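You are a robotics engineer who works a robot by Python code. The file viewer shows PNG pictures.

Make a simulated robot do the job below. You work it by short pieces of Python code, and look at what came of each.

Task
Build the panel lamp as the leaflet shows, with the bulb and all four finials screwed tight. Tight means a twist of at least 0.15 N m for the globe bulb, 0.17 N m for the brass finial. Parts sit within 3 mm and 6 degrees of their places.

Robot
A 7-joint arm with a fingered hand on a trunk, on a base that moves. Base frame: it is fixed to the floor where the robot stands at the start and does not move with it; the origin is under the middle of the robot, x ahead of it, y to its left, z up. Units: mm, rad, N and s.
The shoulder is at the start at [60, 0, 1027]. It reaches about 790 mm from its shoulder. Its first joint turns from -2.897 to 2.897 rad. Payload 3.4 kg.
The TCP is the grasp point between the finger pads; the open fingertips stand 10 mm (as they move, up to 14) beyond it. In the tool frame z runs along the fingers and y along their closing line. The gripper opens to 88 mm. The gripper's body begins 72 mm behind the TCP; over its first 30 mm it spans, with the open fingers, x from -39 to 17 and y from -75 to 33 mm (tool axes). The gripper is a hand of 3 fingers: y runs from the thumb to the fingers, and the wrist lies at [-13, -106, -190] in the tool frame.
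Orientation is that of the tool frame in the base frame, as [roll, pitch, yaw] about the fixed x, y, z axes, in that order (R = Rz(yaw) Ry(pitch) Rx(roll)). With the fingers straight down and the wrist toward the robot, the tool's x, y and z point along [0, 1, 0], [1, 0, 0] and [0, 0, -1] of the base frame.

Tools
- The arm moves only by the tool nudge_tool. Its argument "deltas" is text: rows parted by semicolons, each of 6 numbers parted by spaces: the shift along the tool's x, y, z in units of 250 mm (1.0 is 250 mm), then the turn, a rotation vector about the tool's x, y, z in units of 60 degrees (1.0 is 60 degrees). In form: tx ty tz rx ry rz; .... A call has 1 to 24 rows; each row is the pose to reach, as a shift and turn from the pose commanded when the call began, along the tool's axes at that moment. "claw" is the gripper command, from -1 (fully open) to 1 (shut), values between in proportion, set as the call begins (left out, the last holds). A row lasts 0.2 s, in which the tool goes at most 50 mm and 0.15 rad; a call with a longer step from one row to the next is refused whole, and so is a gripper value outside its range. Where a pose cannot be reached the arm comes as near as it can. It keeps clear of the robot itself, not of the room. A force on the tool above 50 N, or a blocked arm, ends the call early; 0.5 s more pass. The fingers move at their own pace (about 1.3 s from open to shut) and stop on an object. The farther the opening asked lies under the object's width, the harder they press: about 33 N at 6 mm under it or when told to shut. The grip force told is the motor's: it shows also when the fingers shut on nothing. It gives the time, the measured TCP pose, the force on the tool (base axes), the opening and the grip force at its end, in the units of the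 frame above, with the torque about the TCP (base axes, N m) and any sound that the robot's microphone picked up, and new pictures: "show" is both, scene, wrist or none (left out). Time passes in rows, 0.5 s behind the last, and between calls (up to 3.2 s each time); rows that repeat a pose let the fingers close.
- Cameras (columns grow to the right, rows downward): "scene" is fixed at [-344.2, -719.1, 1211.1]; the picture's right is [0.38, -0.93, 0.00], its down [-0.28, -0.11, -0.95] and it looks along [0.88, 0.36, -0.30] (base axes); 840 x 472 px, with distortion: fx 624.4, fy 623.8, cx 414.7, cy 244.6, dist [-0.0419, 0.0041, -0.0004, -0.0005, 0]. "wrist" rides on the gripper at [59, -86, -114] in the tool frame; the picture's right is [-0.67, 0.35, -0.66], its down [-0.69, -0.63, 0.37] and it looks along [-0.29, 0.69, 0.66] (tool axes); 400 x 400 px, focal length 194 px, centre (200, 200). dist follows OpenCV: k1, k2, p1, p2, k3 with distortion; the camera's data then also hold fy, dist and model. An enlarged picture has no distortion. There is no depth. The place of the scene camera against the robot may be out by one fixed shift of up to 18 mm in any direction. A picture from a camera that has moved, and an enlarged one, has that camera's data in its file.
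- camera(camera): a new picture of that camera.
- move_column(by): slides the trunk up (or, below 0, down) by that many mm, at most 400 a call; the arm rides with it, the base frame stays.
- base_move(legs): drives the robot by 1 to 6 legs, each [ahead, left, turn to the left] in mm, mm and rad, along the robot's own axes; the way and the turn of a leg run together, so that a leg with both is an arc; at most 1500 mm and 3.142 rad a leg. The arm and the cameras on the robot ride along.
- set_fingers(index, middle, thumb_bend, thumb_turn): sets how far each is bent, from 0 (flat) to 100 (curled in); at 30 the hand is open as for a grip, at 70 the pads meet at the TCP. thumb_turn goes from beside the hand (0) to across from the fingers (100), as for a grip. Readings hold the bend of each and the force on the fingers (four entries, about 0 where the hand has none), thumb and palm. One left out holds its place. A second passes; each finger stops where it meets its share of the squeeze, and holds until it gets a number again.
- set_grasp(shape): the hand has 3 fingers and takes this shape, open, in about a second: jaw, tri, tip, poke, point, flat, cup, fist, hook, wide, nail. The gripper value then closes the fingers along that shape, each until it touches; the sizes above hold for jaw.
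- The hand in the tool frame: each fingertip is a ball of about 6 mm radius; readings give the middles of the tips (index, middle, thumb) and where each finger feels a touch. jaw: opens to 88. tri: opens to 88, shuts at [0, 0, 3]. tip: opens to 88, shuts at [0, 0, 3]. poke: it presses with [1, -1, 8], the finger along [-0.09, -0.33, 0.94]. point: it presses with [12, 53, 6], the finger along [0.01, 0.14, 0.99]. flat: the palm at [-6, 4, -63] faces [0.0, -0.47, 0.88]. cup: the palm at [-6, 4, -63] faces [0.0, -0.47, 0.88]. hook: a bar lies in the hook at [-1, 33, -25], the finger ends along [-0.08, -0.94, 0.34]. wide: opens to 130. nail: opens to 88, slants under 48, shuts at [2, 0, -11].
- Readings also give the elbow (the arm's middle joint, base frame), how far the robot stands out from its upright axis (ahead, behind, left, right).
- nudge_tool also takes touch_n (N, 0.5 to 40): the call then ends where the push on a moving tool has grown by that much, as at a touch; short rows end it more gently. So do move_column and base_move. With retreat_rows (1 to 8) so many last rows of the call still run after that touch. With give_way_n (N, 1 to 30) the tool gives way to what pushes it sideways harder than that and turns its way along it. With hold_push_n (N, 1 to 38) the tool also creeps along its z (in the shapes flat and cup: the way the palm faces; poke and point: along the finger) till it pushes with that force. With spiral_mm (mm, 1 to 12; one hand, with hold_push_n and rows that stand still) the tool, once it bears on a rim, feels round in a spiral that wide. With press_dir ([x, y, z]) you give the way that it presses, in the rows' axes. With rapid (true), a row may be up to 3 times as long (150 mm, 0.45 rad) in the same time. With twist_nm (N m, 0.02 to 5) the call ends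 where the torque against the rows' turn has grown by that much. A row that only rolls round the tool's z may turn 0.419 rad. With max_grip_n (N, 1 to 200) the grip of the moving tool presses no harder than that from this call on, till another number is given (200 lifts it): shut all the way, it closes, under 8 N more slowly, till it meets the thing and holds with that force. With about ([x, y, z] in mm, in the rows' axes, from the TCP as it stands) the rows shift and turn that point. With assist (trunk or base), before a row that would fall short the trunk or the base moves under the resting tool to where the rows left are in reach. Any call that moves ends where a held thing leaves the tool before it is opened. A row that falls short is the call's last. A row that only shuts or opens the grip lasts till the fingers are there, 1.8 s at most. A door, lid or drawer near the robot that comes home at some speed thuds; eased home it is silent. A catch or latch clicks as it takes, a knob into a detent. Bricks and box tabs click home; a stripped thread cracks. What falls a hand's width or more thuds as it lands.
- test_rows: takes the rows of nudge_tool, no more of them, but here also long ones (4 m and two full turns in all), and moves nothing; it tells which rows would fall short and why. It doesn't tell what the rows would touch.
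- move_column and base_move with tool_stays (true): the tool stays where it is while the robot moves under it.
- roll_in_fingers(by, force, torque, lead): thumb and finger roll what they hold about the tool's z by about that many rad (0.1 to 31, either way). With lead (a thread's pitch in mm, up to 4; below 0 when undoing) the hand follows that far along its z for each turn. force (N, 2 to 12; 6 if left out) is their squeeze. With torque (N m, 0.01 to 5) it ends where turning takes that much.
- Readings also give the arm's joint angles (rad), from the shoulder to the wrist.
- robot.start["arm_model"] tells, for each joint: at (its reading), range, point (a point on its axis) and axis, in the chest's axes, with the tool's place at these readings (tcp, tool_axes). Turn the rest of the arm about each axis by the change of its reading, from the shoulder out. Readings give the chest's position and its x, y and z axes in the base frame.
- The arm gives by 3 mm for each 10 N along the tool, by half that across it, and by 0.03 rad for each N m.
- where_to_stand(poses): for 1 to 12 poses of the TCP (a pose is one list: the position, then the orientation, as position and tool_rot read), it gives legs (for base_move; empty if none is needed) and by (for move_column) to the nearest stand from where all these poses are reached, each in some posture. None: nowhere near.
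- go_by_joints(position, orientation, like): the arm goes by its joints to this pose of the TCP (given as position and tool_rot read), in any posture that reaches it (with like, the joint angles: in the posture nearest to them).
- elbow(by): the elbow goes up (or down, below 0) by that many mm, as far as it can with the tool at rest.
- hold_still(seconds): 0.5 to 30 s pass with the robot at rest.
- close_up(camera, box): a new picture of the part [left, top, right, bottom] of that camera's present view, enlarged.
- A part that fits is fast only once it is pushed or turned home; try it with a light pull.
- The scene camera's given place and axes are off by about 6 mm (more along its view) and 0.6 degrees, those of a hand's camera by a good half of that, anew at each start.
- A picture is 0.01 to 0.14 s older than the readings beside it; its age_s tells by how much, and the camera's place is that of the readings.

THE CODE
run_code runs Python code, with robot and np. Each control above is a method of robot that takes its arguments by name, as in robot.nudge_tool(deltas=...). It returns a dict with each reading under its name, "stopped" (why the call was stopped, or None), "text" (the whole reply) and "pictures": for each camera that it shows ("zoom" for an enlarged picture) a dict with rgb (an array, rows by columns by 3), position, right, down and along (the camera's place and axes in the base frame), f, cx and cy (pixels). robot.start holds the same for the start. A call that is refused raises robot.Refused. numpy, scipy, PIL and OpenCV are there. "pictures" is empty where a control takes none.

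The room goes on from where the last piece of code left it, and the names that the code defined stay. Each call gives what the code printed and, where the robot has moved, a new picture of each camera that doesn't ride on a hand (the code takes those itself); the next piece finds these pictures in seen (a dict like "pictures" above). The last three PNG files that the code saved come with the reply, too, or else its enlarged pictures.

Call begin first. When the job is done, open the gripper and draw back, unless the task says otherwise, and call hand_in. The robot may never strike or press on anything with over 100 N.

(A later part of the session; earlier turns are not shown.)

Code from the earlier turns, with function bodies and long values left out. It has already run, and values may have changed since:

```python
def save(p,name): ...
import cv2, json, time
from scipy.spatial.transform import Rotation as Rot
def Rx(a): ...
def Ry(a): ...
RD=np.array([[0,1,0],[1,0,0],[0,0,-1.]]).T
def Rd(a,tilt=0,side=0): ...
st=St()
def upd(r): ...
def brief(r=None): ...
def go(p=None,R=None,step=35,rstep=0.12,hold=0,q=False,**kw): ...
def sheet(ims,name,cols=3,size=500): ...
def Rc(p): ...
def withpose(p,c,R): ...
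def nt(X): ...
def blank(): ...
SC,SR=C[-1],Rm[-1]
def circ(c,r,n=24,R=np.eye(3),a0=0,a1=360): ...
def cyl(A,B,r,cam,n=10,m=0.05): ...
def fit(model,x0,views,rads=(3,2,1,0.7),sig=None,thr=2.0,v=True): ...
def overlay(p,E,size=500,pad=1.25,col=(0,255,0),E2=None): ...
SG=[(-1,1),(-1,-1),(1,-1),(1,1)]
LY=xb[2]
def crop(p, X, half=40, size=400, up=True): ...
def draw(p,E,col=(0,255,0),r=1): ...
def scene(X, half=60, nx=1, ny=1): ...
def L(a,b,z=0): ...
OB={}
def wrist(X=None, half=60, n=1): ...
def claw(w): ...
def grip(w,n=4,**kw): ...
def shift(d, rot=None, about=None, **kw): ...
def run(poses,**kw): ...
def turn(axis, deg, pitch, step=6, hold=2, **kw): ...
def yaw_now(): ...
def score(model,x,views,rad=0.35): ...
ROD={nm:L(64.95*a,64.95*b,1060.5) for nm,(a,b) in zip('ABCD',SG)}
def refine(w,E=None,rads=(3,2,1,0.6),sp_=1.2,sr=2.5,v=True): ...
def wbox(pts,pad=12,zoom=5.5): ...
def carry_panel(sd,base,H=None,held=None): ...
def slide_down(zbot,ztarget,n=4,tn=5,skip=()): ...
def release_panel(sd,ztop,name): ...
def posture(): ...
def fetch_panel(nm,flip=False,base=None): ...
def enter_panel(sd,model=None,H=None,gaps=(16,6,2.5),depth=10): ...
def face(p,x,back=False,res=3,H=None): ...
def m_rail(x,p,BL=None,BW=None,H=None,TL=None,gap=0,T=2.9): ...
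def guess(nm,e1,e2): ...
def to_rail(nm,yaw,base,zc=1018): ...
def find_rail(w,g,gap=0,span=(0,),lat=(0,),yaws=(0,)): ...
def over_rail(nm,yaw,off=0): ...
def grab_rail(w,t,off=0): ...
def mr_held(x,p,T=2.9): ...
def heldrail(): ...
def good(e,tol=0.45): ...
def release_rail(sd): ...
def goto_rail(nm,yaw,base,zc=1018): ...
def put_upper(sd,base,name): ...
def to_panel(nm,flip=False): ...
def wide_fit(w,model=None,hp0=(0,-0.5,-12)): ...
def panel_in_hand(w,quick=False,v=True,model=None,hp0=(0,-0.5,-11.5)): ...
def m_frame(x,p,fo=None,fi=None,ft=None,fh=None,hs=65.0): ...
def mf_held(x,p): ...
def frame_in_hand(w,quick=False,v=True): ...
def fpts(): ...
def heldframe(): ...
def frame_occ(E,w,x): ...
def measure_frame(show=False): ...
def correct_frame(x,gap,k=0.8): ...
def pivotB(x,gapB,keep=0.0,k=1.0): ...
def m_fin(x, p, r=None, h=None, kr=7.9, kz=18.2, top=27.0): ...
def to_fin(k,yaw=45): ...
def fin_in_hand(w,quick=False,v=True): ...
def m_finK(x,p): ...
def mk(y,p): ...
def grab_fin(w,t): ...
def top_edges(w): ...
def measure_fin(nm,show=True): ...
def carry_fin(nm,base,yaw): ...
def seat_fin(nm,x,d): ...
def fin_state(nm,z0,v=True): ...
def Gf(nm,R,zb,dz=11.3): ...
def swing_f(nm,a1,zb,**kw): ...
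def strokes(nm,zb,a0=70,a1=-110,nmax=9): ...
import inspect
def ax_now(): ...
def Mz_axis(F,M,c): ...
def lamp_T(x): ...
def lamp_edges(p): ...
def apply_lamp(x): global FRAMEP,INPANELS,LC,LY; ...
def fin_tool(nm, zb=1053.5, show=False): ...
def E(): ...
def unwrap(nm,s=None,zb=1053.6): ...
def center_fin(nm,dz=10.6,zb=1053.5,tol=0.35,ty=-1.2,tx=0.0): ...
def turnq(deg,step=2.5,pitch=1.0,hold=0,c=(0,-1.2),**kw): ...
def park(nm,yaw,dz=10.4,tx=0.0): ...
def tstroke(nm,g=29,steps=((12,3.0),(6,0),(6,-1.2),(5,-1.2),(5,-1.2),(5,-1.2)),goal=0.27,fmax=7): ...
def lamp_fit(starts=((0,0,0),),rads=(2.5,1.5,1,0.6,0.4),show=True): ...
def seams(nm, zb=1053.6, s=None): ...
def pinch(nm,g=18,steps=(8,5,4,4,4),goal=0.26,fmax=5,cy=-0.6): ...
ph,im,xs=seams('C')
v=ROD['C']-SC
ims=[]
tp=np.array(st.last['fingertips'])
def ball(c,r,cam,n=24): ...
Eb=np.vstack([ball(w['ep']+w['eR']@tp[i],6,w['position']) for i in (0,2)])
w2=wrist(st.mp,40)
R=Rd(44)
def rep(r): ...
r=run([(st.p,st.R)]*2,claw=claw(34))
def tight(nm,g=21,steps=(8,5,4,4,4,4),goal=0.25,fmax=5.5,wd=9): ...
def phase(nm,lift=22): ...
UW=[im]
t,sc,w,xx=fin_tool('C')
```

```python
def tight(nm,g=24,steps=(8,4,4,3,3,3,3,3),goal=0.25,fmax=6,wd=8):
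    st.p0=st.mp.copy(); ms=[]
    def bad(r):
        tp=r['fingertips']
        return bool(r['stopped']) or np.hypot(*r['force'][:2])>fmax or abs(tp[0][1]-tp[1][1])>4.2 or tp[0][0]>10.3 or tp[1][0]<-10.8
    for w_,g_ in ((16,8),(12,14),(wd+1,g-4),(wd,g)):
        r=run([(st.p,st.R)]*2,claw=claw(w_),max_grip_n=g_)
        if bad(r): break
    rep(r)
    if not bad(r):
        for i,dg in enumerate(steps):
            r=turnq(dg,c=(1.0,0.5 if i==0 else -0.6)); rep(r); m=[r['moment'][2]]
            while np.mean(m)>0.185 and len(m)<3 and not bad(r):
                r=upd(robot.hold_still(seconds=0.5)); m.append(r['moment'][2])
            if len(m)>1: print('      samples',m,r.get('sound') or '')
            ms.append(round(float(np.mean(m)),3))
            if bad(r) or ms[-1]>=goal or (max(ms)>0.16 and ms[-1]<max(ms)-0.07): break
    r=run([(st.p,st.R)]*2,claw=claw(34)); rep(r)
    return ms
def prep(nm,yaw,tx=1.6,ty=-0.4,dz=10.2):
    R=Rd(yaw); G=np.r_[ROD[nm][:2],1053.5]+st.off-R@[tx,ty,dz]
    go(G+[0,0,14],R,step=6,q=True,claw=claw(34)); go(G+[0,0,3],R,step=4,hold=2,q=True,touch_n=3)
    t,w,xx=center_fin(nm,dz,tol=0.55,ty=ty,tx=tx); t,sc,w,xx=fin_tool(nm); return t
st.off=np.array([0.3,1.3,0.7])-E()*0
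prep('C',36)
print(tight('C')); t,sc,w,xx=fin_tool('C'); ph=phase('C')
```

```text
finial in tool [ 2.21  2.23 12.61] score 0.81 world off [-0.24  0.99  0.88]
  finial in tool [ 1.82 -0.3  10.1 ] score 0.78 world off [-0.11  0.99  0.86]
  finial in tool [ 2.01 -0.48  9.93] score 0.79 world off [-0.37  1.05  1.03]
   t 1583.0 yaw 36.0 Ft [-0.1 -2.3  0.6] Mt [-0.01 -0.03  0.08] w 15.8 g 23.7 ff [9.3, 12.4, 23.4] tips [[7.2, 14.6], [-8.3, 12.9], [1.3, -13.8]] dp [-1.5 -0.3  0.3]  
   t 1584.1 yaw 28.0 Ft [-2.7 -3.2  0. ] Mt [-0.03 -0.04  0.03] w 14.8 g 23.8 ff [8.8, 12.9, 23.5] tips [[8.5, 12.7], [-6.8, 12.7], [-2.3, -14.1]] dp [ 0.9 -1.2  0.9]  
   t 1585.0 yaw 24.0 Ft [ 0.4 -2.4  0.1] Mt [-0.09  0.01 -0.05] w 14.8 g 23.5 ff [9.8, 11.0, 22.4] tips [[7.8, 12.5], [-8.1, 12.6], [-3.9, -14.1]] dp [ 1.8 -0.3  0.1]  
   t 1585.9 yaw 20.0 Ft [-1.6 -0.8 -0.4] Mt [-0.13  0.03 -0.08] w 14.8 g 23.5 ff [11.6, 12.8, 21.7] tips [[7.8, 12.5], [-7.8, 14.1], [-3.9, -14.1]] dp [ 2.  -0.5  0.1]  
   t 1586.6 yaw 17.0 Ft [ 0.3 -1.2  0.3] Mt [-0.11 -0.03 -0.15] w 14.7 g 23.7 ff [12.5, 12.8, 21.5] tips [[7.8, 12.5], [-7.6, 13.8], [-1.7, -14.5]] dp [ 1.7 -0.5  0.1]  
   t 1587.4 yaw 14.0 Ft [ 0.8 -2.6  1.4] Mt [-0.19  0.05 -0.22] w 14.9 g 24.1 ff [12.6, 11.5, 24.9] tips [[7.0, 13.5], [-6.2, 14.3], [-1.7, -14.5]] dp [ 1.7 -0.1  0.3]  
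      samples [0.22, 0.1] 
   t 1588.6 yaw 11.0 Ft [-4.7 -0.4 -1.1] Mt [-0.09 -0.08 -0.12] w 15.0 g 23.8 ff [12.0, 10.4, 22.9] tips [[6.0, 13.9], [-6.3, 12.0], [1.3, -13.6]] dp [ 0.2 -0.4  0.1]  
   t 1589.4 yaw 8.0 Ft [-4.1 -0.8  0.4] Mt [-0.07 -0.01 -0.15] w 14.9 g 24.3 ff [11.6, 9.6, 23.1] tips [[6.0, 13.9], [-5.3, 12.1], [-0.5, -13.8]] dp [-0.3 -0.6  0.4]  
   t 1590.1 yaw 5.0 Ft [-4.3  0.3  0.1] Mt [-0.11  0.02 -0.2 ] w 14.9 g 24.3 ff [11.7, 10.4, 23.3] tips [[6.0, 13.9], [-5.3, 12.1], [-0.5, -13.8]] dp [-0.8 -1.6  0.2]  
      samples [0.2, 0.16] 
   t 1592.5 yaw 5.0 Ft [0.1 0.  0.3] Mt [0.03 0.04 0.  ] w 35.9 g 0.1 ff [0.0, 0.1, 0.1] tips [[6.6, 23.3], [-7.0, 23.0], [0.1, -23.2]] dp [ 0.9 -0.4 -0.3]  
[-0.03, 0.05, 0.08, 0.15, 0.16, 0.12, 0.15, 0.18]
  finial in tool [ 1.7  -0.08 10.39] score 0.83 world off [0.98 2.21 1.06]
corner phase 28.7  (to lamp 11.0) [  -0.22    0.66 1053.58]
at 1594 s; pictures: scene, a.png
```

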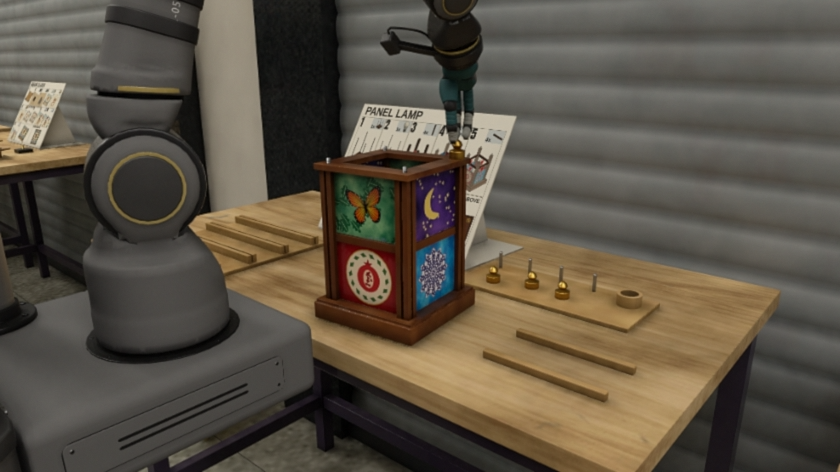

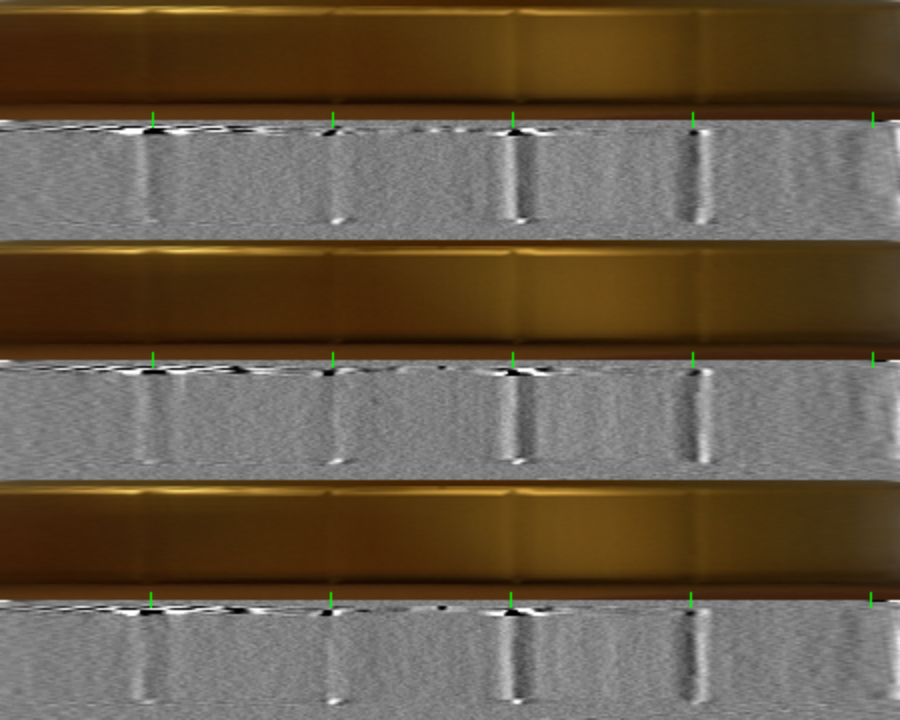

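```python
def close_staged(g,wd=8,fmax=6):
    st.p0=st.mp.copy()
    for w_,g_ in ((16,8),(12,14),(wd+1,g-4),(wd,g)):
        r=run([(st.p,st.R)]*2,claw=claw(w_),max_grip_n=g_)
        if gbad(r,fmax): break
    rep(r); return not gbad(r,fmax)
def gbad(r,fmax=6):
    tp=r['fingertips']
    return bool(r['stopped']) or np.hypot(*r['force'][:2])>fmax or abs(tp[0][1]-tp[1][1])>4.2 or tp[0][0]>10.3 or tp[1][0]<-10.8
def quick(nm,g=24,deg=(30,),step=6,tw=0.26,wd=8):
    out=[]
    if close_staged(g,wd):
        for dg in deg:
            m0=st.last['moment'][2]
            r=turnq(dg,step=step,c=(1.3,-0.4),twist_nm=max(0.06,tw-max(m0,0))); rep(r); out.append((r['moment'][2],bool(r['stopped'])))
            if gbad(r): break
    r=run([(st.p,st.R)]*2,claw=claw(34)); rep(r)
    return out
prep('C',40,tx=1.9,ty=0)
print(quick('C')); t,sc,w,xx=fin_tool('C'); ph=phase('C')
```

```text
finial in tool [ 1.23  2.34 13.08] score 0.78 world off [-0.22  0.95  1.03]
  finial in tool [ 1.76  0.22 10.72] score 0.74 world off [0.08 1.3  1.08]
  finial in tool [ 2.44  0.24 10.28] score 0.78 world off [0.21 0.53 1.07]
  finial in tool [ 2.54 -1.15  9.52] score 0.81 world off [-0.45  1.26  0.92]
  finial in tool [ 1.37  0.   10.2 ] score 0.80 world off [-0.65  0.83  0.96]
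  finial in tool [ 1.37  0.01 10.19] score 0.80 world off [-0.64  0.83  0.97]
   t 1603.8 yaw 40.0 Ft [1.  0.3 0. ] Mt [-0.07 -0.04 -0.01] w 15.4 g 23.6 ff [12.8, 13.8, 23.4] tips [[7.1, 13.9], [-6.8, 13.8], [1.8, -13.8]] dp [-0.1  0.9  0. ]  
   t 1605.7 yaw 10.0 Ft [ 4.1  0.3 -0.4] Mt [-0.12  0.03 -0.19] w 14.4 g 24.0 ff [17.3, 13.1, 22.6] tips [[7.9, 11.1], [-7.0, 14.8], [-4.2, -14.2]] dp [3.2 0.8 1.8]  
   t 1608.8 yaw 10.0 Ft [-0.1  0.1 -1.6] Mt [ 0.04 -0.   -0.03] w 34.2 g 0.0 ff [0.0, 0.0, 0.7] tips [[7.6, 21.9], [-8.0, 22.2], [0.4, -23.6]] dp [2.2 1.3 3.3]  
[(0.19, False)]
  finial in tool [ 0.18 -0.95  7.05] score 0.86 world off [-0.39  1.25  0.95]
corner phase 28.4  (to lamp 10.8) [  -0.22    0.64 1053.58]
at 1610 s; pictures: scene, a.png
```

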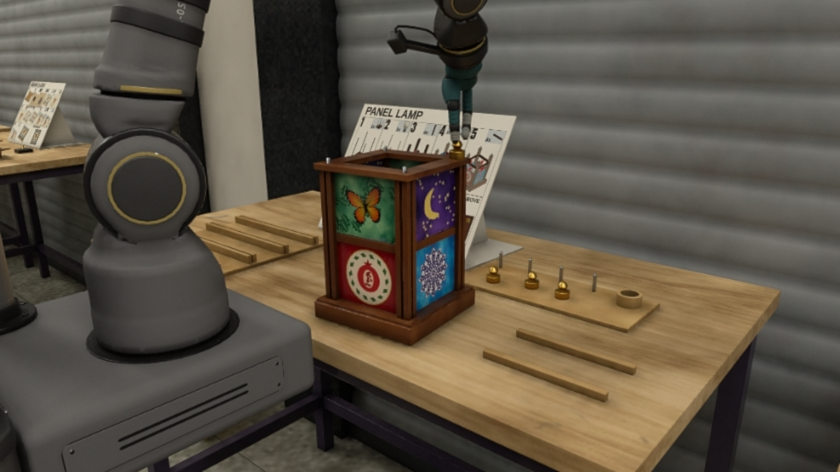

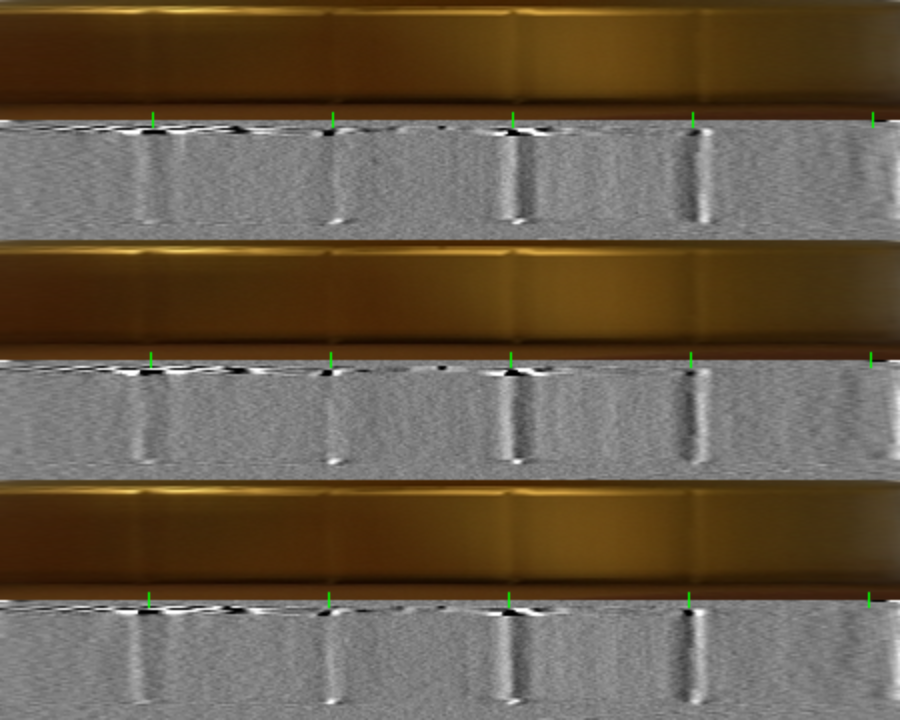

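```python
OB['finonC']=np.array([[*ROD['C'][:2],1059,12.5],[*ROD['C'][:2],1072,9]])
shift([0,0,20],step=10,q=True)
es=[]
for d in ([0,0,5],[3,0,5],[-3,0,5]):
    shift(d,step=5,hold=2,q=True); es.append(st.mp-st.p)
print(np.mean(es,0)); st.p=st.p+np.mean(es,0)
run([(st.p,st.R)],max_grip_n=12)
w,t=to_fin(2,yaw=45)
```

```text
[-1.53 -0.98  0.21]
t 1616.0 p [468.6, -625.6, 1134.5] yaw 10.1 z [-0.005, 0.001, -1.0] F [0.2, -0.2, -0.2] M [0.0, -0.03, 0.01] w 39.0 g 0.1 stop None
base [ 149.17 -400.76] -19.755949672408747 1088.8 [3.1, -430.2, -0.345]
[ 591. -576. 1110.] {'hand': (142.9, 'frame'), 'arm': (199.2, 'frame')} ikerr 0.1 [ 0.2   0.74  0.25  0.83  0.43  1.34 -1.21]
[ 591. -576.  885.] {'hand': (31.1, 'pin2'), 'arm': (162.2, 'frame')} ikerr 0.3 [ 0.26  0.96  0.3   1.21  0.5   0.84 -1.56]
[ 591. -576.  842.] {'hand': (5.1, 'fin1'), 'arm': (140.5, 'cup')} ikerr 0.2 [ 0.27  1.06  0.3   1.19  0.51  0.78 -1.62]
score 0.79 [-0.4  -0.55 -0.01]
t 1622.4 p [590.8, -577.2, 845.1] yaw 44.6 z [0.003, 0.004, -1.0] F [0.5, -0.5, 0.0] M [-0.01, 0.03, -0.02] w 39.0 g 0.1 stop None
seen in tool [ 0.45 -0.4  16.21] score 0.78
at 1622 s; pictures: scene, a.png
```

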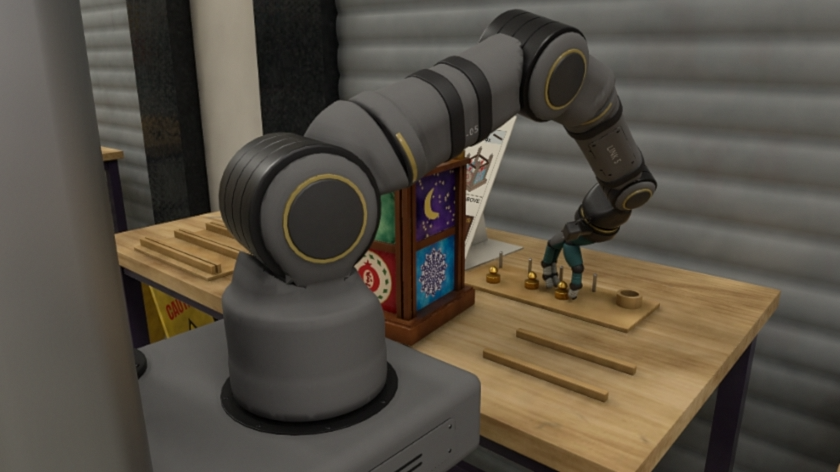

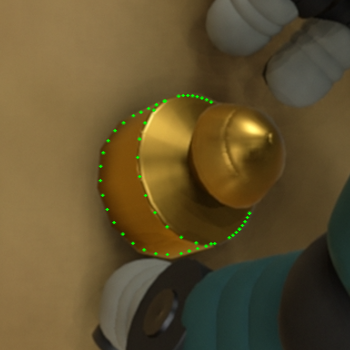

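```python
def grab_fin(w,t):
    e=t-[0.6,-1.0,t[2]]
    if np.linalg.norm(e)>1.0: shift(w['eR']@e*0.7,q=True)
    r=shift([0,0,-(t[2]-10.3)-2.0],step=0.7,touch_n=1.5)
    if r['stopped']: shift([0,0,0.6],q=True)
    run([(st.p,st.R)]*3,claw=claw(16),max_grip_n=8); grip(10,3,max_grip_n=12); print(st.last['mean force'],st.last.get('touch'))
    go(st.p+[0,0,12],step=2,q=True); r=go(st.p+[0,0,45],step=10,hold=3); print(r['mean force'])
    w=wrist(st.mp+[0,0,-2],30); x=fin_in_hand(w)
    s=scene(st.mp,(36,20)); sheet([overlay(w,m_finK(x,w),350,1.8),draw(crop(s,st.mp,20,350),m_finK(x,s))],'a.png',2,350)
grab_fin(w,t)
```

```text
t 1625.0 p [591.8, -577.9, 838.3] yaw 44.6 z [0.003, 0.004, -1.0] F [0.8, 0.0, 0.5] M [0.02, 0.02, -0.02] w 39.0 g 0.1 stop None
t 1627.2 p [592.0, -577.5, 838.0] yaw 45.2 z [0.002, 0.005, -1.0] F [0.9, 0.6, 2.0] M [0.03, -0.03, 0.02] w 18.5 g 8.1 stop None
   ff [3.3, 3.9, 0.0, 0.0, 6.8, 0.0] tips [[6.9, 14.6, 2.4], [-7.2, 16.2, 2.9], [0.0, -14.0, 1.9]] bend [62.0, 61.0, 62.0, 100.0]
[-0.05, 0.47, 1.14] [[5.0, 11.1, 2.8], [-7.1, 11.8, 4.4], [-0.1, -10.3, 1.5]]
t 1630.4 p [590.7, -575.9, 893.8] yaw 45.2 z [0.0, 0.003, -1.0] F [0.4, 0.0, -0.6] M [-0.01, 0.03, 0.01] w 18.4 g 7.9 stop None
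[-0.07, 0.28, -0.28]
score 0.54 bottom in tool [-0.1   1.94 10.05] axis [-1.22  0.4 ]
at 1630 s; pictures: scene, a.png
```

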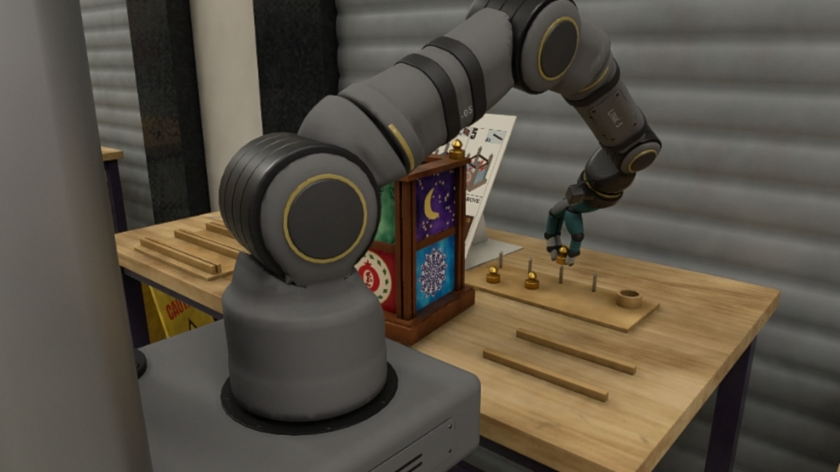

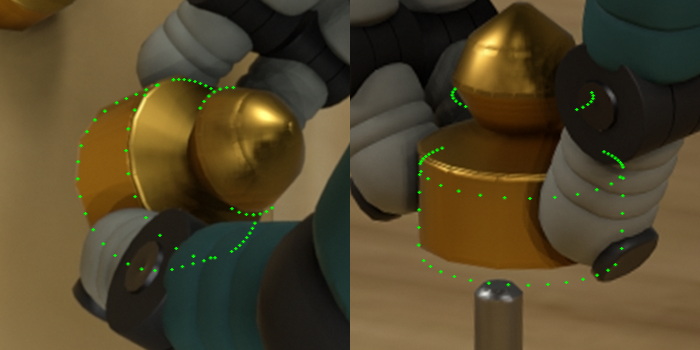

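```python
grip(6,3,max_grip_n=12)
def fin_in_hand(w,quick=False,v=True):
    best=None
    R0=w['eR']@(st.hR if quick else RD.T); e0=Rot.from_matrix(R0).as_euler('XYZ',degrees=True)
    for d in ([[a,b,c] for a in (-1,1) for b in (-1.5,0.5,2.5) for c in (-1.5,0)] if not quick else ([0,0,0],)):
        x=np.r_[w['ep']+w['eR']@((st.hp if quick else np.array([0,-0.5,10.2]))+d),e0[:2]]; w['_v']=w['position']-x[:3]
        x=fit(m_finK,x,[w],(2,1.2,0.6),[1.5,1.5,.7 if quick else 1.2,3,3],v=False); sc=score(m_finK,x,[w])
        if best is None or sc>best[0]: best=(sc,x)
    x=best[1]; st.hp=w['eR'].T@(x[:3]-w['ep']); st.sc=best[0]
    R=Rx(x[3])@Ry(x[4]); a=w['eR'].T@R[:,2]; v_=np.cross([0,0,-1.],a); st.hR=Rot.from_rotvec(v_).as_matrix()@RD.T
    if v: print('score %.2f'%best[0],'bottom in tool',st.hp,'axis',np.degrees(a[:2]))
    return x
w=wrist(st.mp+[0,0,-2],30); x=fin_in_hand(w)
s=scene(st.mp,(36,20)); sheet([overlay(w,m_finK(x,w),450,1.8),draw(crop(s,st.mp,20,450),m_finK(x,s))],'a.png',2,450)
print(nt(ROD['D']),nt(ROD['A']),nt(ROD['B']))
```

```text
t 1631.2 p [590.8, -575.9, 893.8] yaw 45.2 z [0.002, 0.005, -1.0] F [0.2, 1.1, -0.2] M [-0.01, -0.02, -0.01] w 18.4 g 8.0 stop None
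   ff [3.2, 3.8, 0.0, 0.1, 6.4, 0.0] tips [[6.9, 14.6, 2.4], [-7.1, 14.9, 2.7], [0.6, -14.4, 1.9]] bend [62.0, 62.0, 62.0, 100.0]
score 0.62 bottom in tool [0.6  0.61 8.23] axis [-0.95  1.59]
[ 606.58 -101.22] [ 477.77 -118.06] [ 494.61 -246.86]
at 1631 s; pictures: scene, a.png
```

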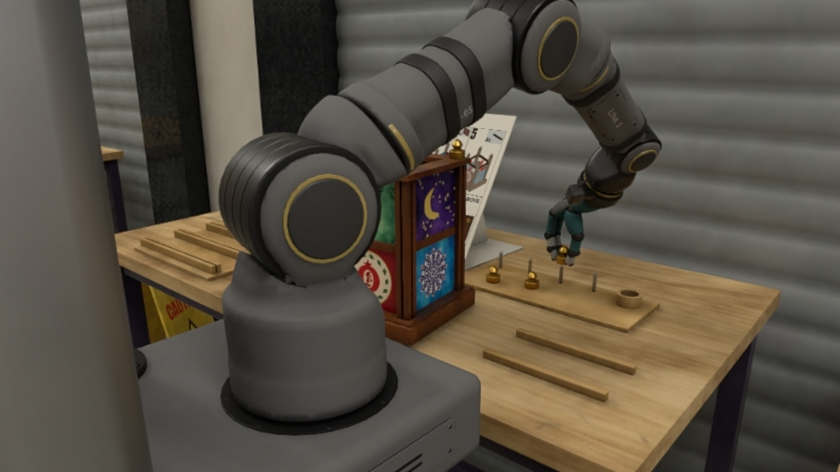

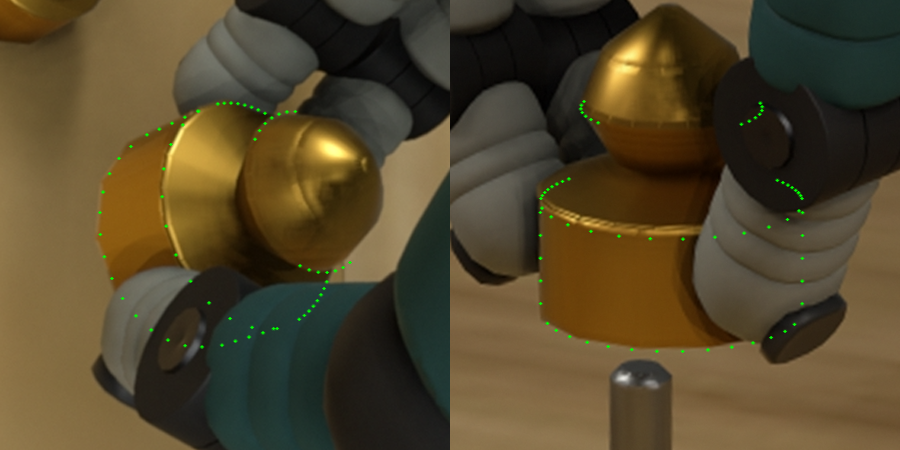

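```python
OB.pop('fin2',None)
carry_fin('D',(110,-90),30)
x,d=measure_fin('D')
```

```text
t 1636.2 p [659.5, -262.1, 1119.2] yaw 45.2 z [-0.0, 0.003, -1.0] F [0.7, -0.4, -0.2] M [0.01, 0.0, 0.02] w 19.1 g 8.6 stop None
base [109.56 -81.72] -19.761356769433394 1088.2 [75.4, -115.0, -0.341]
[ 536. -302. 1111.] {'hand': (57.1, 'in_left_up'), 'arm': (177.9, 'rodA')} ikerr 0.0 [ 0.53  0.18  0.27  1.64  0.63  1.09 -1.38]
[ 536. -302. 1067.] {'hand': (14.4, 'in_left_up'), 'arm': (143.5, 'finonC')} ikerr 0.0 [ 0.54  0.21  0.27  1.74  0.67  0.98 -1.47]
t 1639.8 p [534.8, -302.7, 1080.2] yaw 29.7 z [0.034, -0.0, -0.999] F [-0.2, -0.1, -0.3] M [0.01, -0.02, -0.02] w 18.1 g 7.9 stop None
sc 0.60 med 0.09 0.09 off [-0.87 -3.   11.34] lean [-3.35  0.36] joint-wrist [ 0.37 -0.39 -0.51]
at 1640 s; pictures: scene, a.png
```

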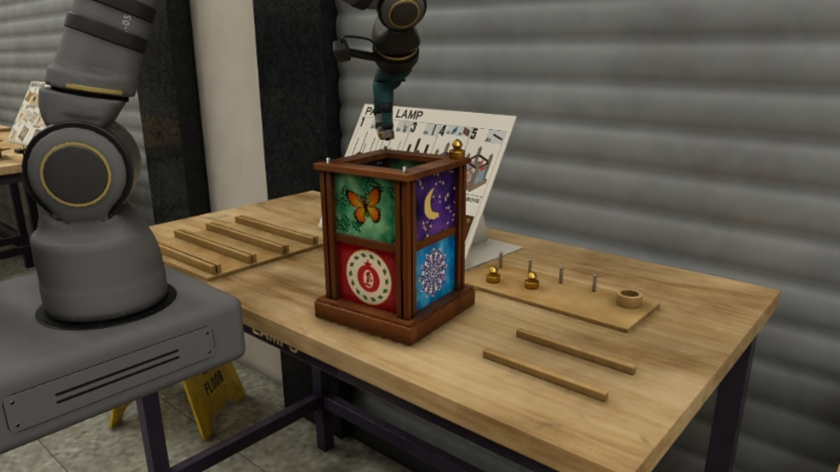

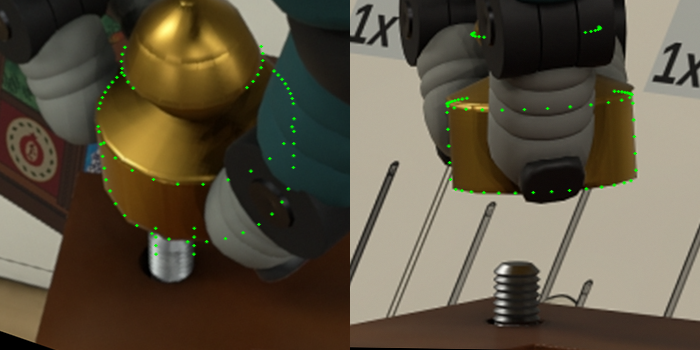

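```python
x,d=seat_fin('D',x,d)
```

```text
sc 0.61 med 0.10 0.10 off [0.58 0.93 4.14] lean [-0.64 -0.62] joint-wrist [ 0.25 -0.14 -0.15]
sc 0.62 med 0.11 0.09 off [-0.24  0.39  2.77] lean [-0.29 -0.17] joint-wrist [ 0.18 -0.2  -0.09]
sc 0.62 med 0.10 0.10 off [ 0.06 -0.03  1.47] lean [-0.28 -0.42] joint-wrist [ 0.49 -0.2  -0.45]
t 1643.1 p [537.0, -300.1, 1069.2] yaw 29.8 z [0.034, 0.048, -0.998] F [-0.9, 0.0, 0.3] M [0.04, 0.03, 0.02] w 18.6 g 8.1 stop stopped in row 5: the force on the tool changed by as much as was asked; the commanded pose now lies on the row's line, as far along as the tool got
[-0.7, 0.63, 0.6] [0.0, 0.02, 0.03] None
sc 0.64 med 0.11 0.10 off [-0.29  0.33  0.08] lean [0.71 1.44] joint-wrist [ 0.31 -0.14 -0.16]
at 1644 s; pictures: scene, a.png
```

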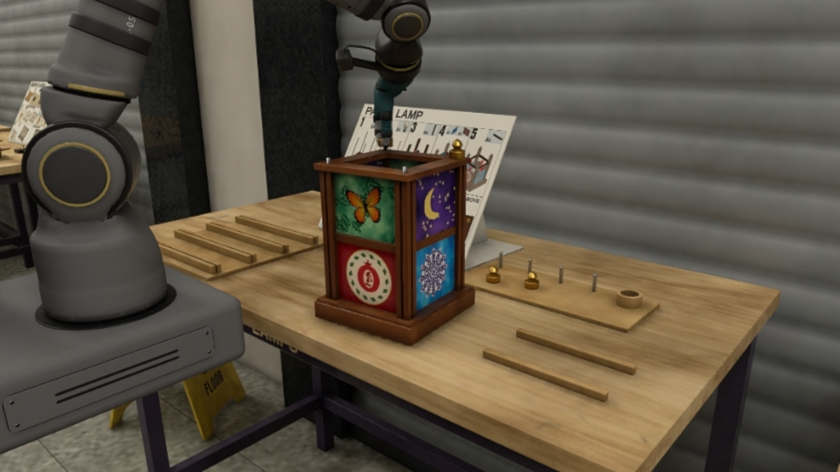

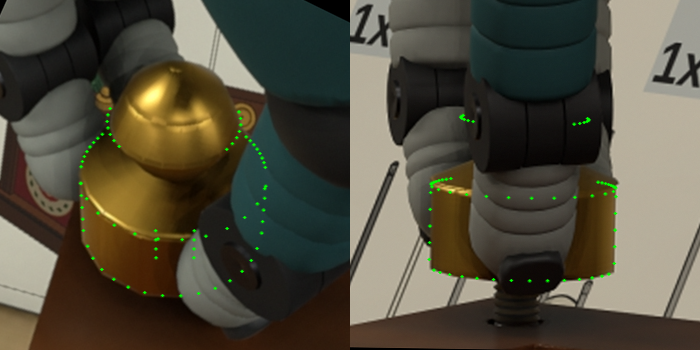

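```python
shift([0,0,12],step=3,hold=2,q=True)
def fit_rod(nm,show=True):
    w=wbox([L(82*a,82*b,1053) for a,b in SG]+[st.mp],6,4); w2=refine(w,top_edges(w),v=False)
    wz=wrist(ROD[nm]+[0,0,3],20); wz2=withpose(wz,w2['position'],Rc(w2)); s=scene(ROD[nm]+[0,0,2],(30,17))
    m=lambda y,p:cyl(np.r_[y,1054.3],np.r_[y,1059.3],2.5,p['position'],10)
    y=fit(m,ROD[nm][:2],[wz2,s],(1.5,1,0.6,0.4),[1,1],v=False); print(nm,'rod off',y-ROD[nm][:2],'med %.2f'%fit.med)
    if show: sheet([draw(crop(wz2,ROD[nm]-[0,0,2],12,400),m(y,wz2)),draw(crop(s,ROD[nm]-[0,0,2],12,400),m(y,s))],'a.png',2,400)
    return y
y=fit_rod('D')
for nm in 'AB':
    s=scene(ROD[nm]+[0,0,2],(30,17)); m=lambda y,p:cyl(np.r_[y,1054.3],np.r_[y,1059.3],2.5,p['position'],10)
    print(nm,fit(m,ROD[nm][:2],[s],(1.5,1,0.6,0.4),[1,1],v=False)-ROD[nm][:2])
```

```text
D rod off [0.21 0.05] med 0.08
A [-0.25  0.41]
B [ 0.06 -0.16]
at 1645 s; pictures: scene, a.png
```

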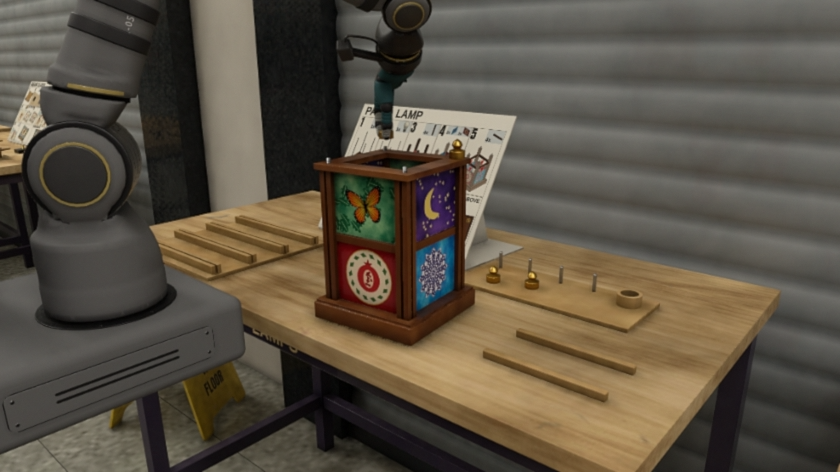

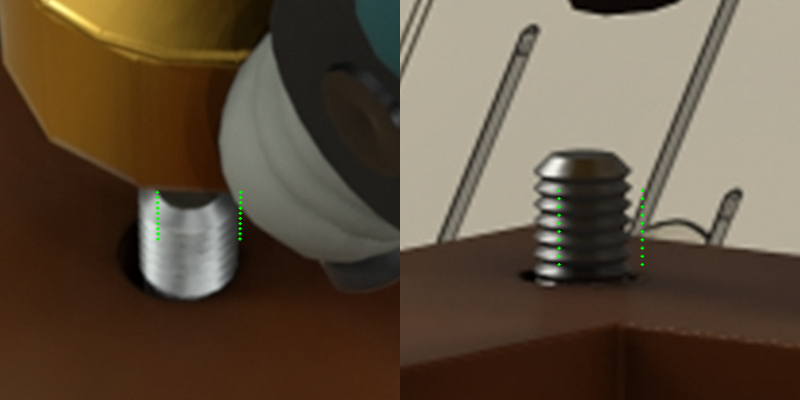

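```python
def fit_rod(nm,show=True,r=2.85):
    w=wbox([L(82*a,82*b,1053) for a,b in SG]+[st.mp],6,4); w2=refine(w,top_edges(w),v=False)
    wz=wrist(ROD[nm]+[0,0,3],20); wz2=withpose(wz,w2['position'],Rc(w2)); s=scene(ROD[nm]+[0,0,2],(30,17))
    m=lambda y,p:cyl(np.r_[y,1054.3],np.r_[y,1059.3],r,p['position'],14); best=None
    for d in [(a,b) for a in (-1,0,1) for b in (-1,0,1)]:
        y=fit(m,ROD[nm][:2]+d,[wz2,s],(1,0.6,0.4),[1.5,1.5],v=False); sc=score(m,y,[wz2,s])
        if best is None or sc>best[0]: best=(sc,y)
    y=best[1]; print(nm,'rod off',y-ROD[nm][:2],'score %.2f'%best[0])
    if show: sheet([draw(crop(wz2,ROD[nm]-[0,0,2],12,400),m(y,wz2)),draw(crop(s,ROD[nm]-[0,0,2],12,400),m(y,s))],'a.png',2,400)
    return y
y=fit_rod('D')
```

```text
D rod off [-1.13  0.64] score 0.82
at 1645 s; pictures: a.png
```

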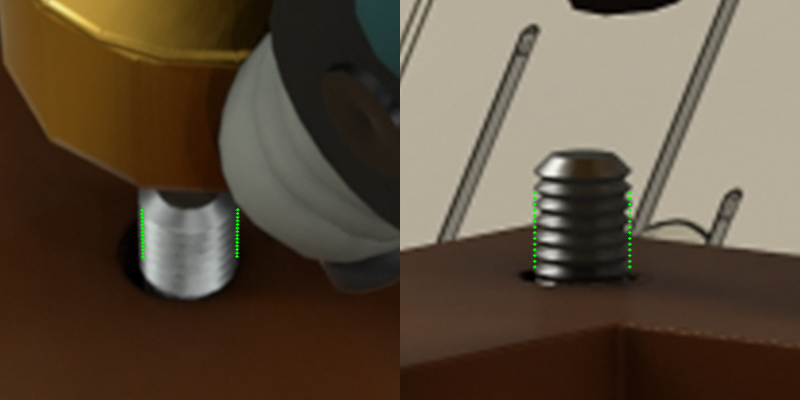

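```python
ROD['D'][:2]=y
exec(inspect.getsource(top_edges).replace('2.55','2.85')); exec(inspect.getsource(lamp_edges).replace('2.55','2.85'))
x,d=measure_fin('D'); x,d=seat_fin('D',x,d)
```

```text
sc 0.59 med 0.08 0.11 off [ 1.   -1.23 12.7 ] lean [ 0.07 -0.55] joint-wrist [ 0.51 -0.06 -0.34]
sc 0.61 med 0.11 0.08 off [1.05 0.72 3.95] lean [-0.12  0.49] joint-wrist [ 0.44 -0.17 -0.44]
sc 0.62 med 0.12 0.09 off [0.17 0.04 1.99] lean [-0.25  1.15] joint-wrist [ 0.19 -0.21 -0.25]
t 1648.9 p [535.1, -300.9, 1067.2] yaw 29.7 z [0.024, 0.052, -0.998] F [0.2, 1.6, -1.0] M [-0.01, 0.0, 0.0] w 18.7 g 8.5 stop stopped in row 10: the force on the tool changed by as much as was asked; the commanded pose now lies on the row's line, as far along as the tool got
[-0.53, 1.82, -0.41] [0.0, 0.02, -0.01] None
sc 0.61 med 0.11 0.08 off [-0.52 -0.22 -2.94] lean [-0.51  1.61] joint-wrist [ 0.34 -0.27 -0.46]
at 1649 s; pictures: scene, a.png
```

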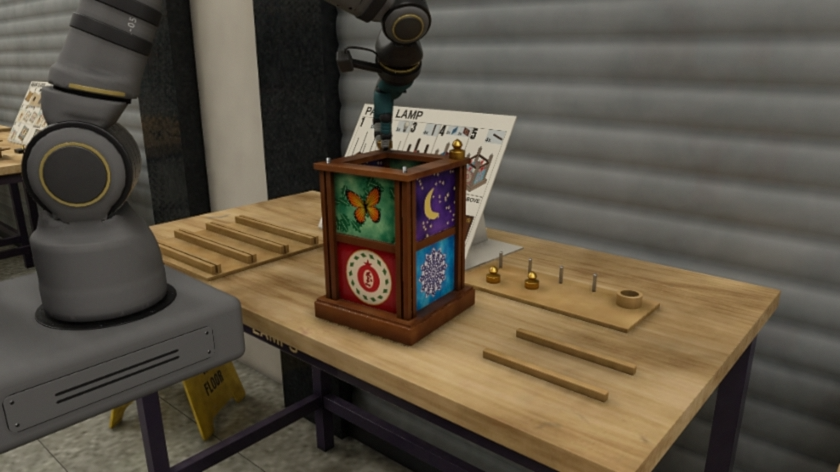

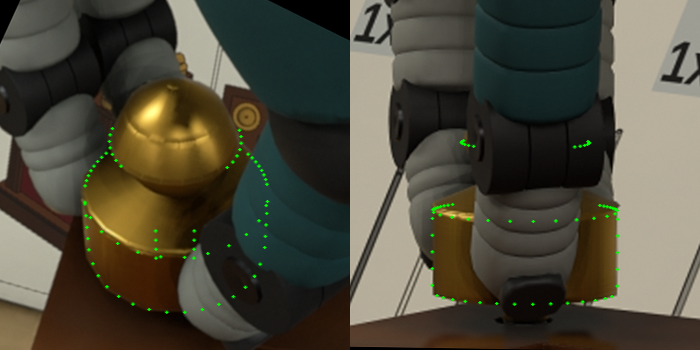

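```python
def start_fin(nm):
    a=st.p+st.R@st.hp; F=np.array(st.last['mean force'] if st.last.get('mean force') else st.last['force']); d=np.r_[F[:2]*0.15,-0.5]
    shift(d,step=1,q=True); a=a+d
    for k in range(2):
        r=turn(a,50,1.0,5,2,twist_nm=0.1); print('   ',r['mean force'],r.get('sound'))
        if r['stopped'] or np.hypot(*r['force'][:2])>5: break
    grip(34,3); x1,s=fin_state(nm,1057)
    x=x1.copy(); x=fit(m_finK,x,[s],(1,0.6,0.4),[.5,.5,1,3,3],v=False); print('lean',x[3:])
    sheet([draw(crop(s,ROD[nm]+[0,0,5],22,450),m_finK(x,s))],'a.png',1,450); return x1[2]
zb=start_fin('D')
```

```text
t 1652.4 p [534.6, -297.7, 1067.0] yaw -20.2 z [0.059, 0.01, -0.998] F [1.8, 1.7, -3.3] M [0.01, 0.07, 0.02] w 19.1 g 11.8 stop None
    [2.72, 1.05, -3.21] None
t 1654.9 p [534.9, -298.0, 1066.8] yaw -70.3 z [0.045, -0.039, -0.998] F [4.9, 2.6, -2.2] M [0.04, -0.01, 0.02] w 18.9 g 12.0 stop None
    [4.15, 1.63, -1.33] None
t 1656.9 p [535.4, -297.8, 1067.1] yaw -70.3 z [0.046, -0.04, -0.998] F [0.3, 0.1, -0.2] M [-0.04, -0.03, 0.01] w 33.6 g 0.0 stop None
   ff [0.0, 0.0, 0.0, 0.1, 0.0, 0.1] tips [[6.6, 21.2, 2.8], [-6.5, 23.2, 3.0], [0.1, -24.1, 1.9]] bend [55.0, 55.0, 55.0, 100.0]
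finial D bottom z 1057.38 off [ 0.02 -0.04] score 0.68
lean [ 1.41 -2.17]
at 1657 s; pictures: scene, a.png
```

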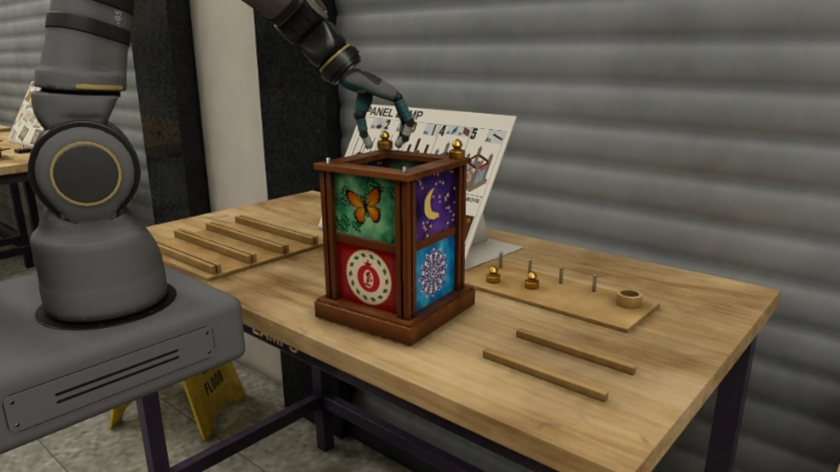

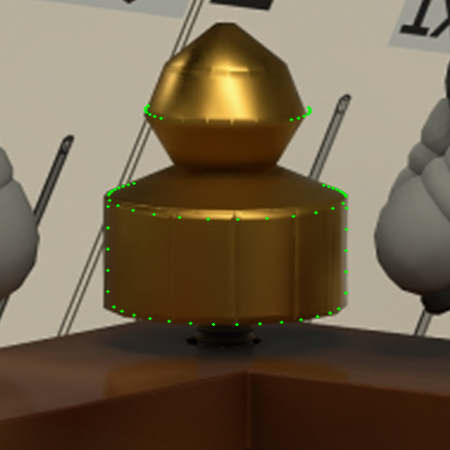

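```python
def swing(yaw,c=(0.8,-0.6),dzu=0.0):
    # swing the open hand round a tool-fixed point, and stand it upright
    a=st.p+st.R@np.r_[c,10]+[0,0,dzu]; a0=yaw_now(); n=int(np.ceil(abs(yaw-a0)/7.5))+1
    ps=[(a-Rd(y)@np.r_[c,10],Rd(y)) for y in np.linspace(a0,yaw,n+1)[1:]]
    return run(ps+[ps[-1]]*2,touch_n=4)
def cen(nm,zb,dz=10.8,tx=0.8,ty=-0.4,tol=0.8,n=3):
    for i in range(n+1):
        t,sc,w,x=fin_tool(nm,zb,v=False); assert sc>0.4,sc
        e=t-[tx,ty,dz]
        if (np.linalg.norm(e[:2])<tol and abs(e[2])<0.9) or i==n: break
        if e[2]>4: e[2]-=1.5
        shift(st.R@e*0.85,step=1.5,hold=2,q=True)
    st.off=np.r_[x[:2]-ROD[nm][:2],0.6]; return t
exec(inspect.getsource(fin_tool).replace('show=False','show=False,v=True').replace("    print('  finial","    if v: print('  finial"))
def spin(nm,zb,a0=58,deg=130,nmax=4,tw=0.08,zstop=1054.1):
    for k in range(nmax):
        r=swing(a0,dzu=1.0)
        if r['stopped']: brief(r); return 'bump',zb
        t=cen(nm,zb); st.p0=st.mp.copy(); log=[]
        for w_,g_ in ((16,7),(12,11)): r=run([(st.p,st.R)]*2,claw=claw(w_),max_grip_n=g_)
        for h in range(3):
            r=turnq(deg/3,step=6,c=(0.8,-0.4),twist_nm=tw); log.append((np.round(st.R.T@r['force'],1).tolist(),r['moment'][2]))
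            if r.get('sound'): print('SOUND',r['sound'])
            if r['stopped'] or np.hypot(*r['force'][:2])>5: break
        stop=r['stopped']; yw=yaw_now()
        run([(st.p,st.R)]*2,claw=claw(34)); x,s=fin_state(nm,zb-0.35,v=False); zb=x[2]
        print('t',np.round(t,1),log,'yaw %.0f z %.2f'%(yw,zb),np.round(x[:2]-ROD[nm][:2],2),stop or '')
        if stop: return 'torque',zb
        if zb<zstop: return 'low',zb
    return 'more',zb
st.off=np.zeros(3)
res,zb=spin('D',zb); print(res); blank()
```

```text
t [ 0.6 -0.9 11.2] [([-1.3, -0.9, 0.7], 0.04), ([1.3, -0.7, -5.2], 0.03), ([2.1, 0.4, -6.4], 0.02)] yaw -72 z 1057.05 [-0.02  0.05] 
t [ 1.3 -1.2  9.8] [([1.3, -2.6, 0.5], 0.0), ([-1.1, -2.2, 0.5], 0.07), ([-0.3, -0.7, 0.0], 0.04)] yaw -72 z 1056.71 [ 0.01 -0.01] 
t [ 0.9 -0.7 10.5] [([-1.2, -0.2, 0.7], 0.04), ([1.2, -0.4, 4.7], 0.04), ([1.4, -1.2, 2.1], 0.02)] yaw -72 z 1056.33 [ 0.02 -0.  ] 
t [ 0.5 -0.2 10.5] [([2.3, -1.6, -0.8], 0.01), ([3.6, -2.2, 0.8], 0.01), ([4.9, -2.6, 0.8], 0.03)] yaw -72 z 1056.00 [-0.01  0.02] 
more
at 1723 s; pictures: scene, z.png
```

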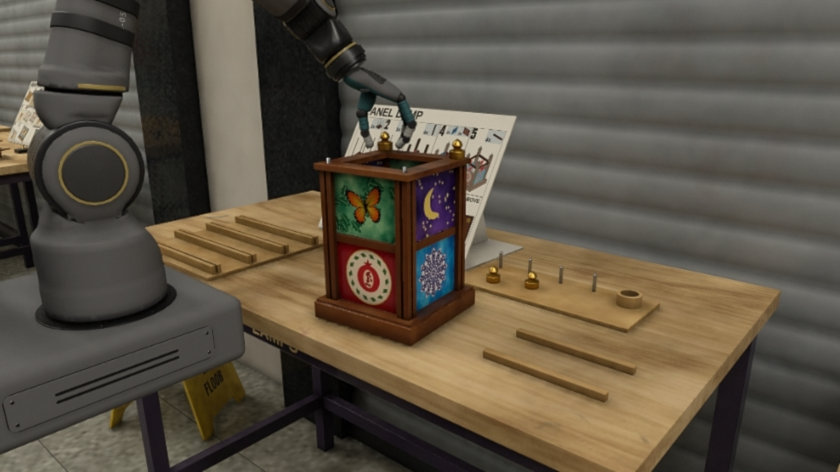

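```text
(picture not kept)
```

```python
res,zb=spin('D',zb,nmax=7,zstop=1053.98); print(res); blank()
```

```text
t [ 0.2 -0.8 11.6] [([1.9, -0.1, -0.9], 0.06), ([-0.5, -1.2, -6.4], 0.04), ([0.4, -0.5, -7.1], 0.05)] yaw -72 z 1055.66 [-0.02  0.03] 
t [ 0.4 -0.6 11.1] [([2.8, 0.8, 0.9], 0.03), ([0.1, -1.4, 1.3], 0.0), ([-0.3, -2.0, -0.3], 0.01)] yaw -72 z 1056.07 [ 0.02 -0.06] 
t [ 1.  -0.9 10.9] [([0.5, -1.4, -0.4], 0.04), ([1.2, -0.7, -0.3], 0.02), ([2.3, -0.3, -0.6], 0.02)] yaw -72 z 1055.71 [ 0.01 -0.03] 
t [ 1.1 -0.7 10.5] [([-1.3, 1.8, -0.1], 0.01), ([1.1, 1.1, -6.5], -0.04), ([1.2, 2.6, -6.6], 0.03)] yaw -72 z 1055.34 [-0.01  0.02] 
t [ 1.  -0.8 10.9] [([1.9, 0.4, 0.9], 0.04), ([0.7, -1.1, -0.1], 0.03), ([1.2, -1.5, 1.3], 0.02)] yaw -72 z 1055.02 [-0.01  0.03] 
t [ 1.3 -0.7 10.4] [([1.4, -0.1, -9.2], 0.03), ([2.7, 1.2, -5.5], 0.03), ([3.4, -0.2, -5.6], 0.03)] yaw -72 z 1054.64 [ 0.01 -0.03] 
t [ 0.9 -0.  10.2] [([0.3, -1.8, 2.3], 0.03), ([2.7, 0.3, -1.1], 0.06), ([-3.1, -0.6, -0.5], 0.05)] yaw -72 z 1053.70 [-0.02  0.06] 
low
at 1837 s; pictures: scene, z.png
```

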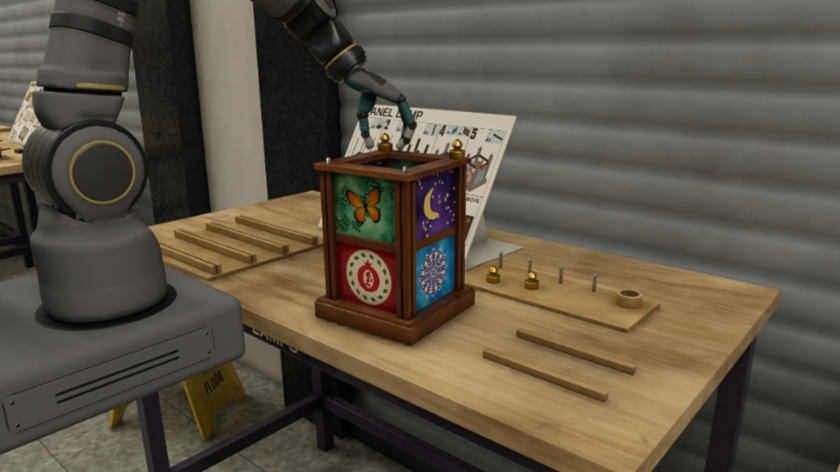

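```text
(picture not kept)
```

```python
UW=[]; ph=phase('D')
s=scene(ROD['D']+[0,0,5],(30,17)); sc_=scene(ROD['C']+[0,0,5],(30,17))
sheet([crop(s,ROD['D']+[0,0,0],16,450),crop(sc_,ROD['C']+[0,0,0],16,450)],'b.png',2,450)
```

```text
corner phase 29.8  (to lamp 12.1) [   0.03   -0.04 1053.69]
at 1838 s; pictures: scene, a.png, b.png
```

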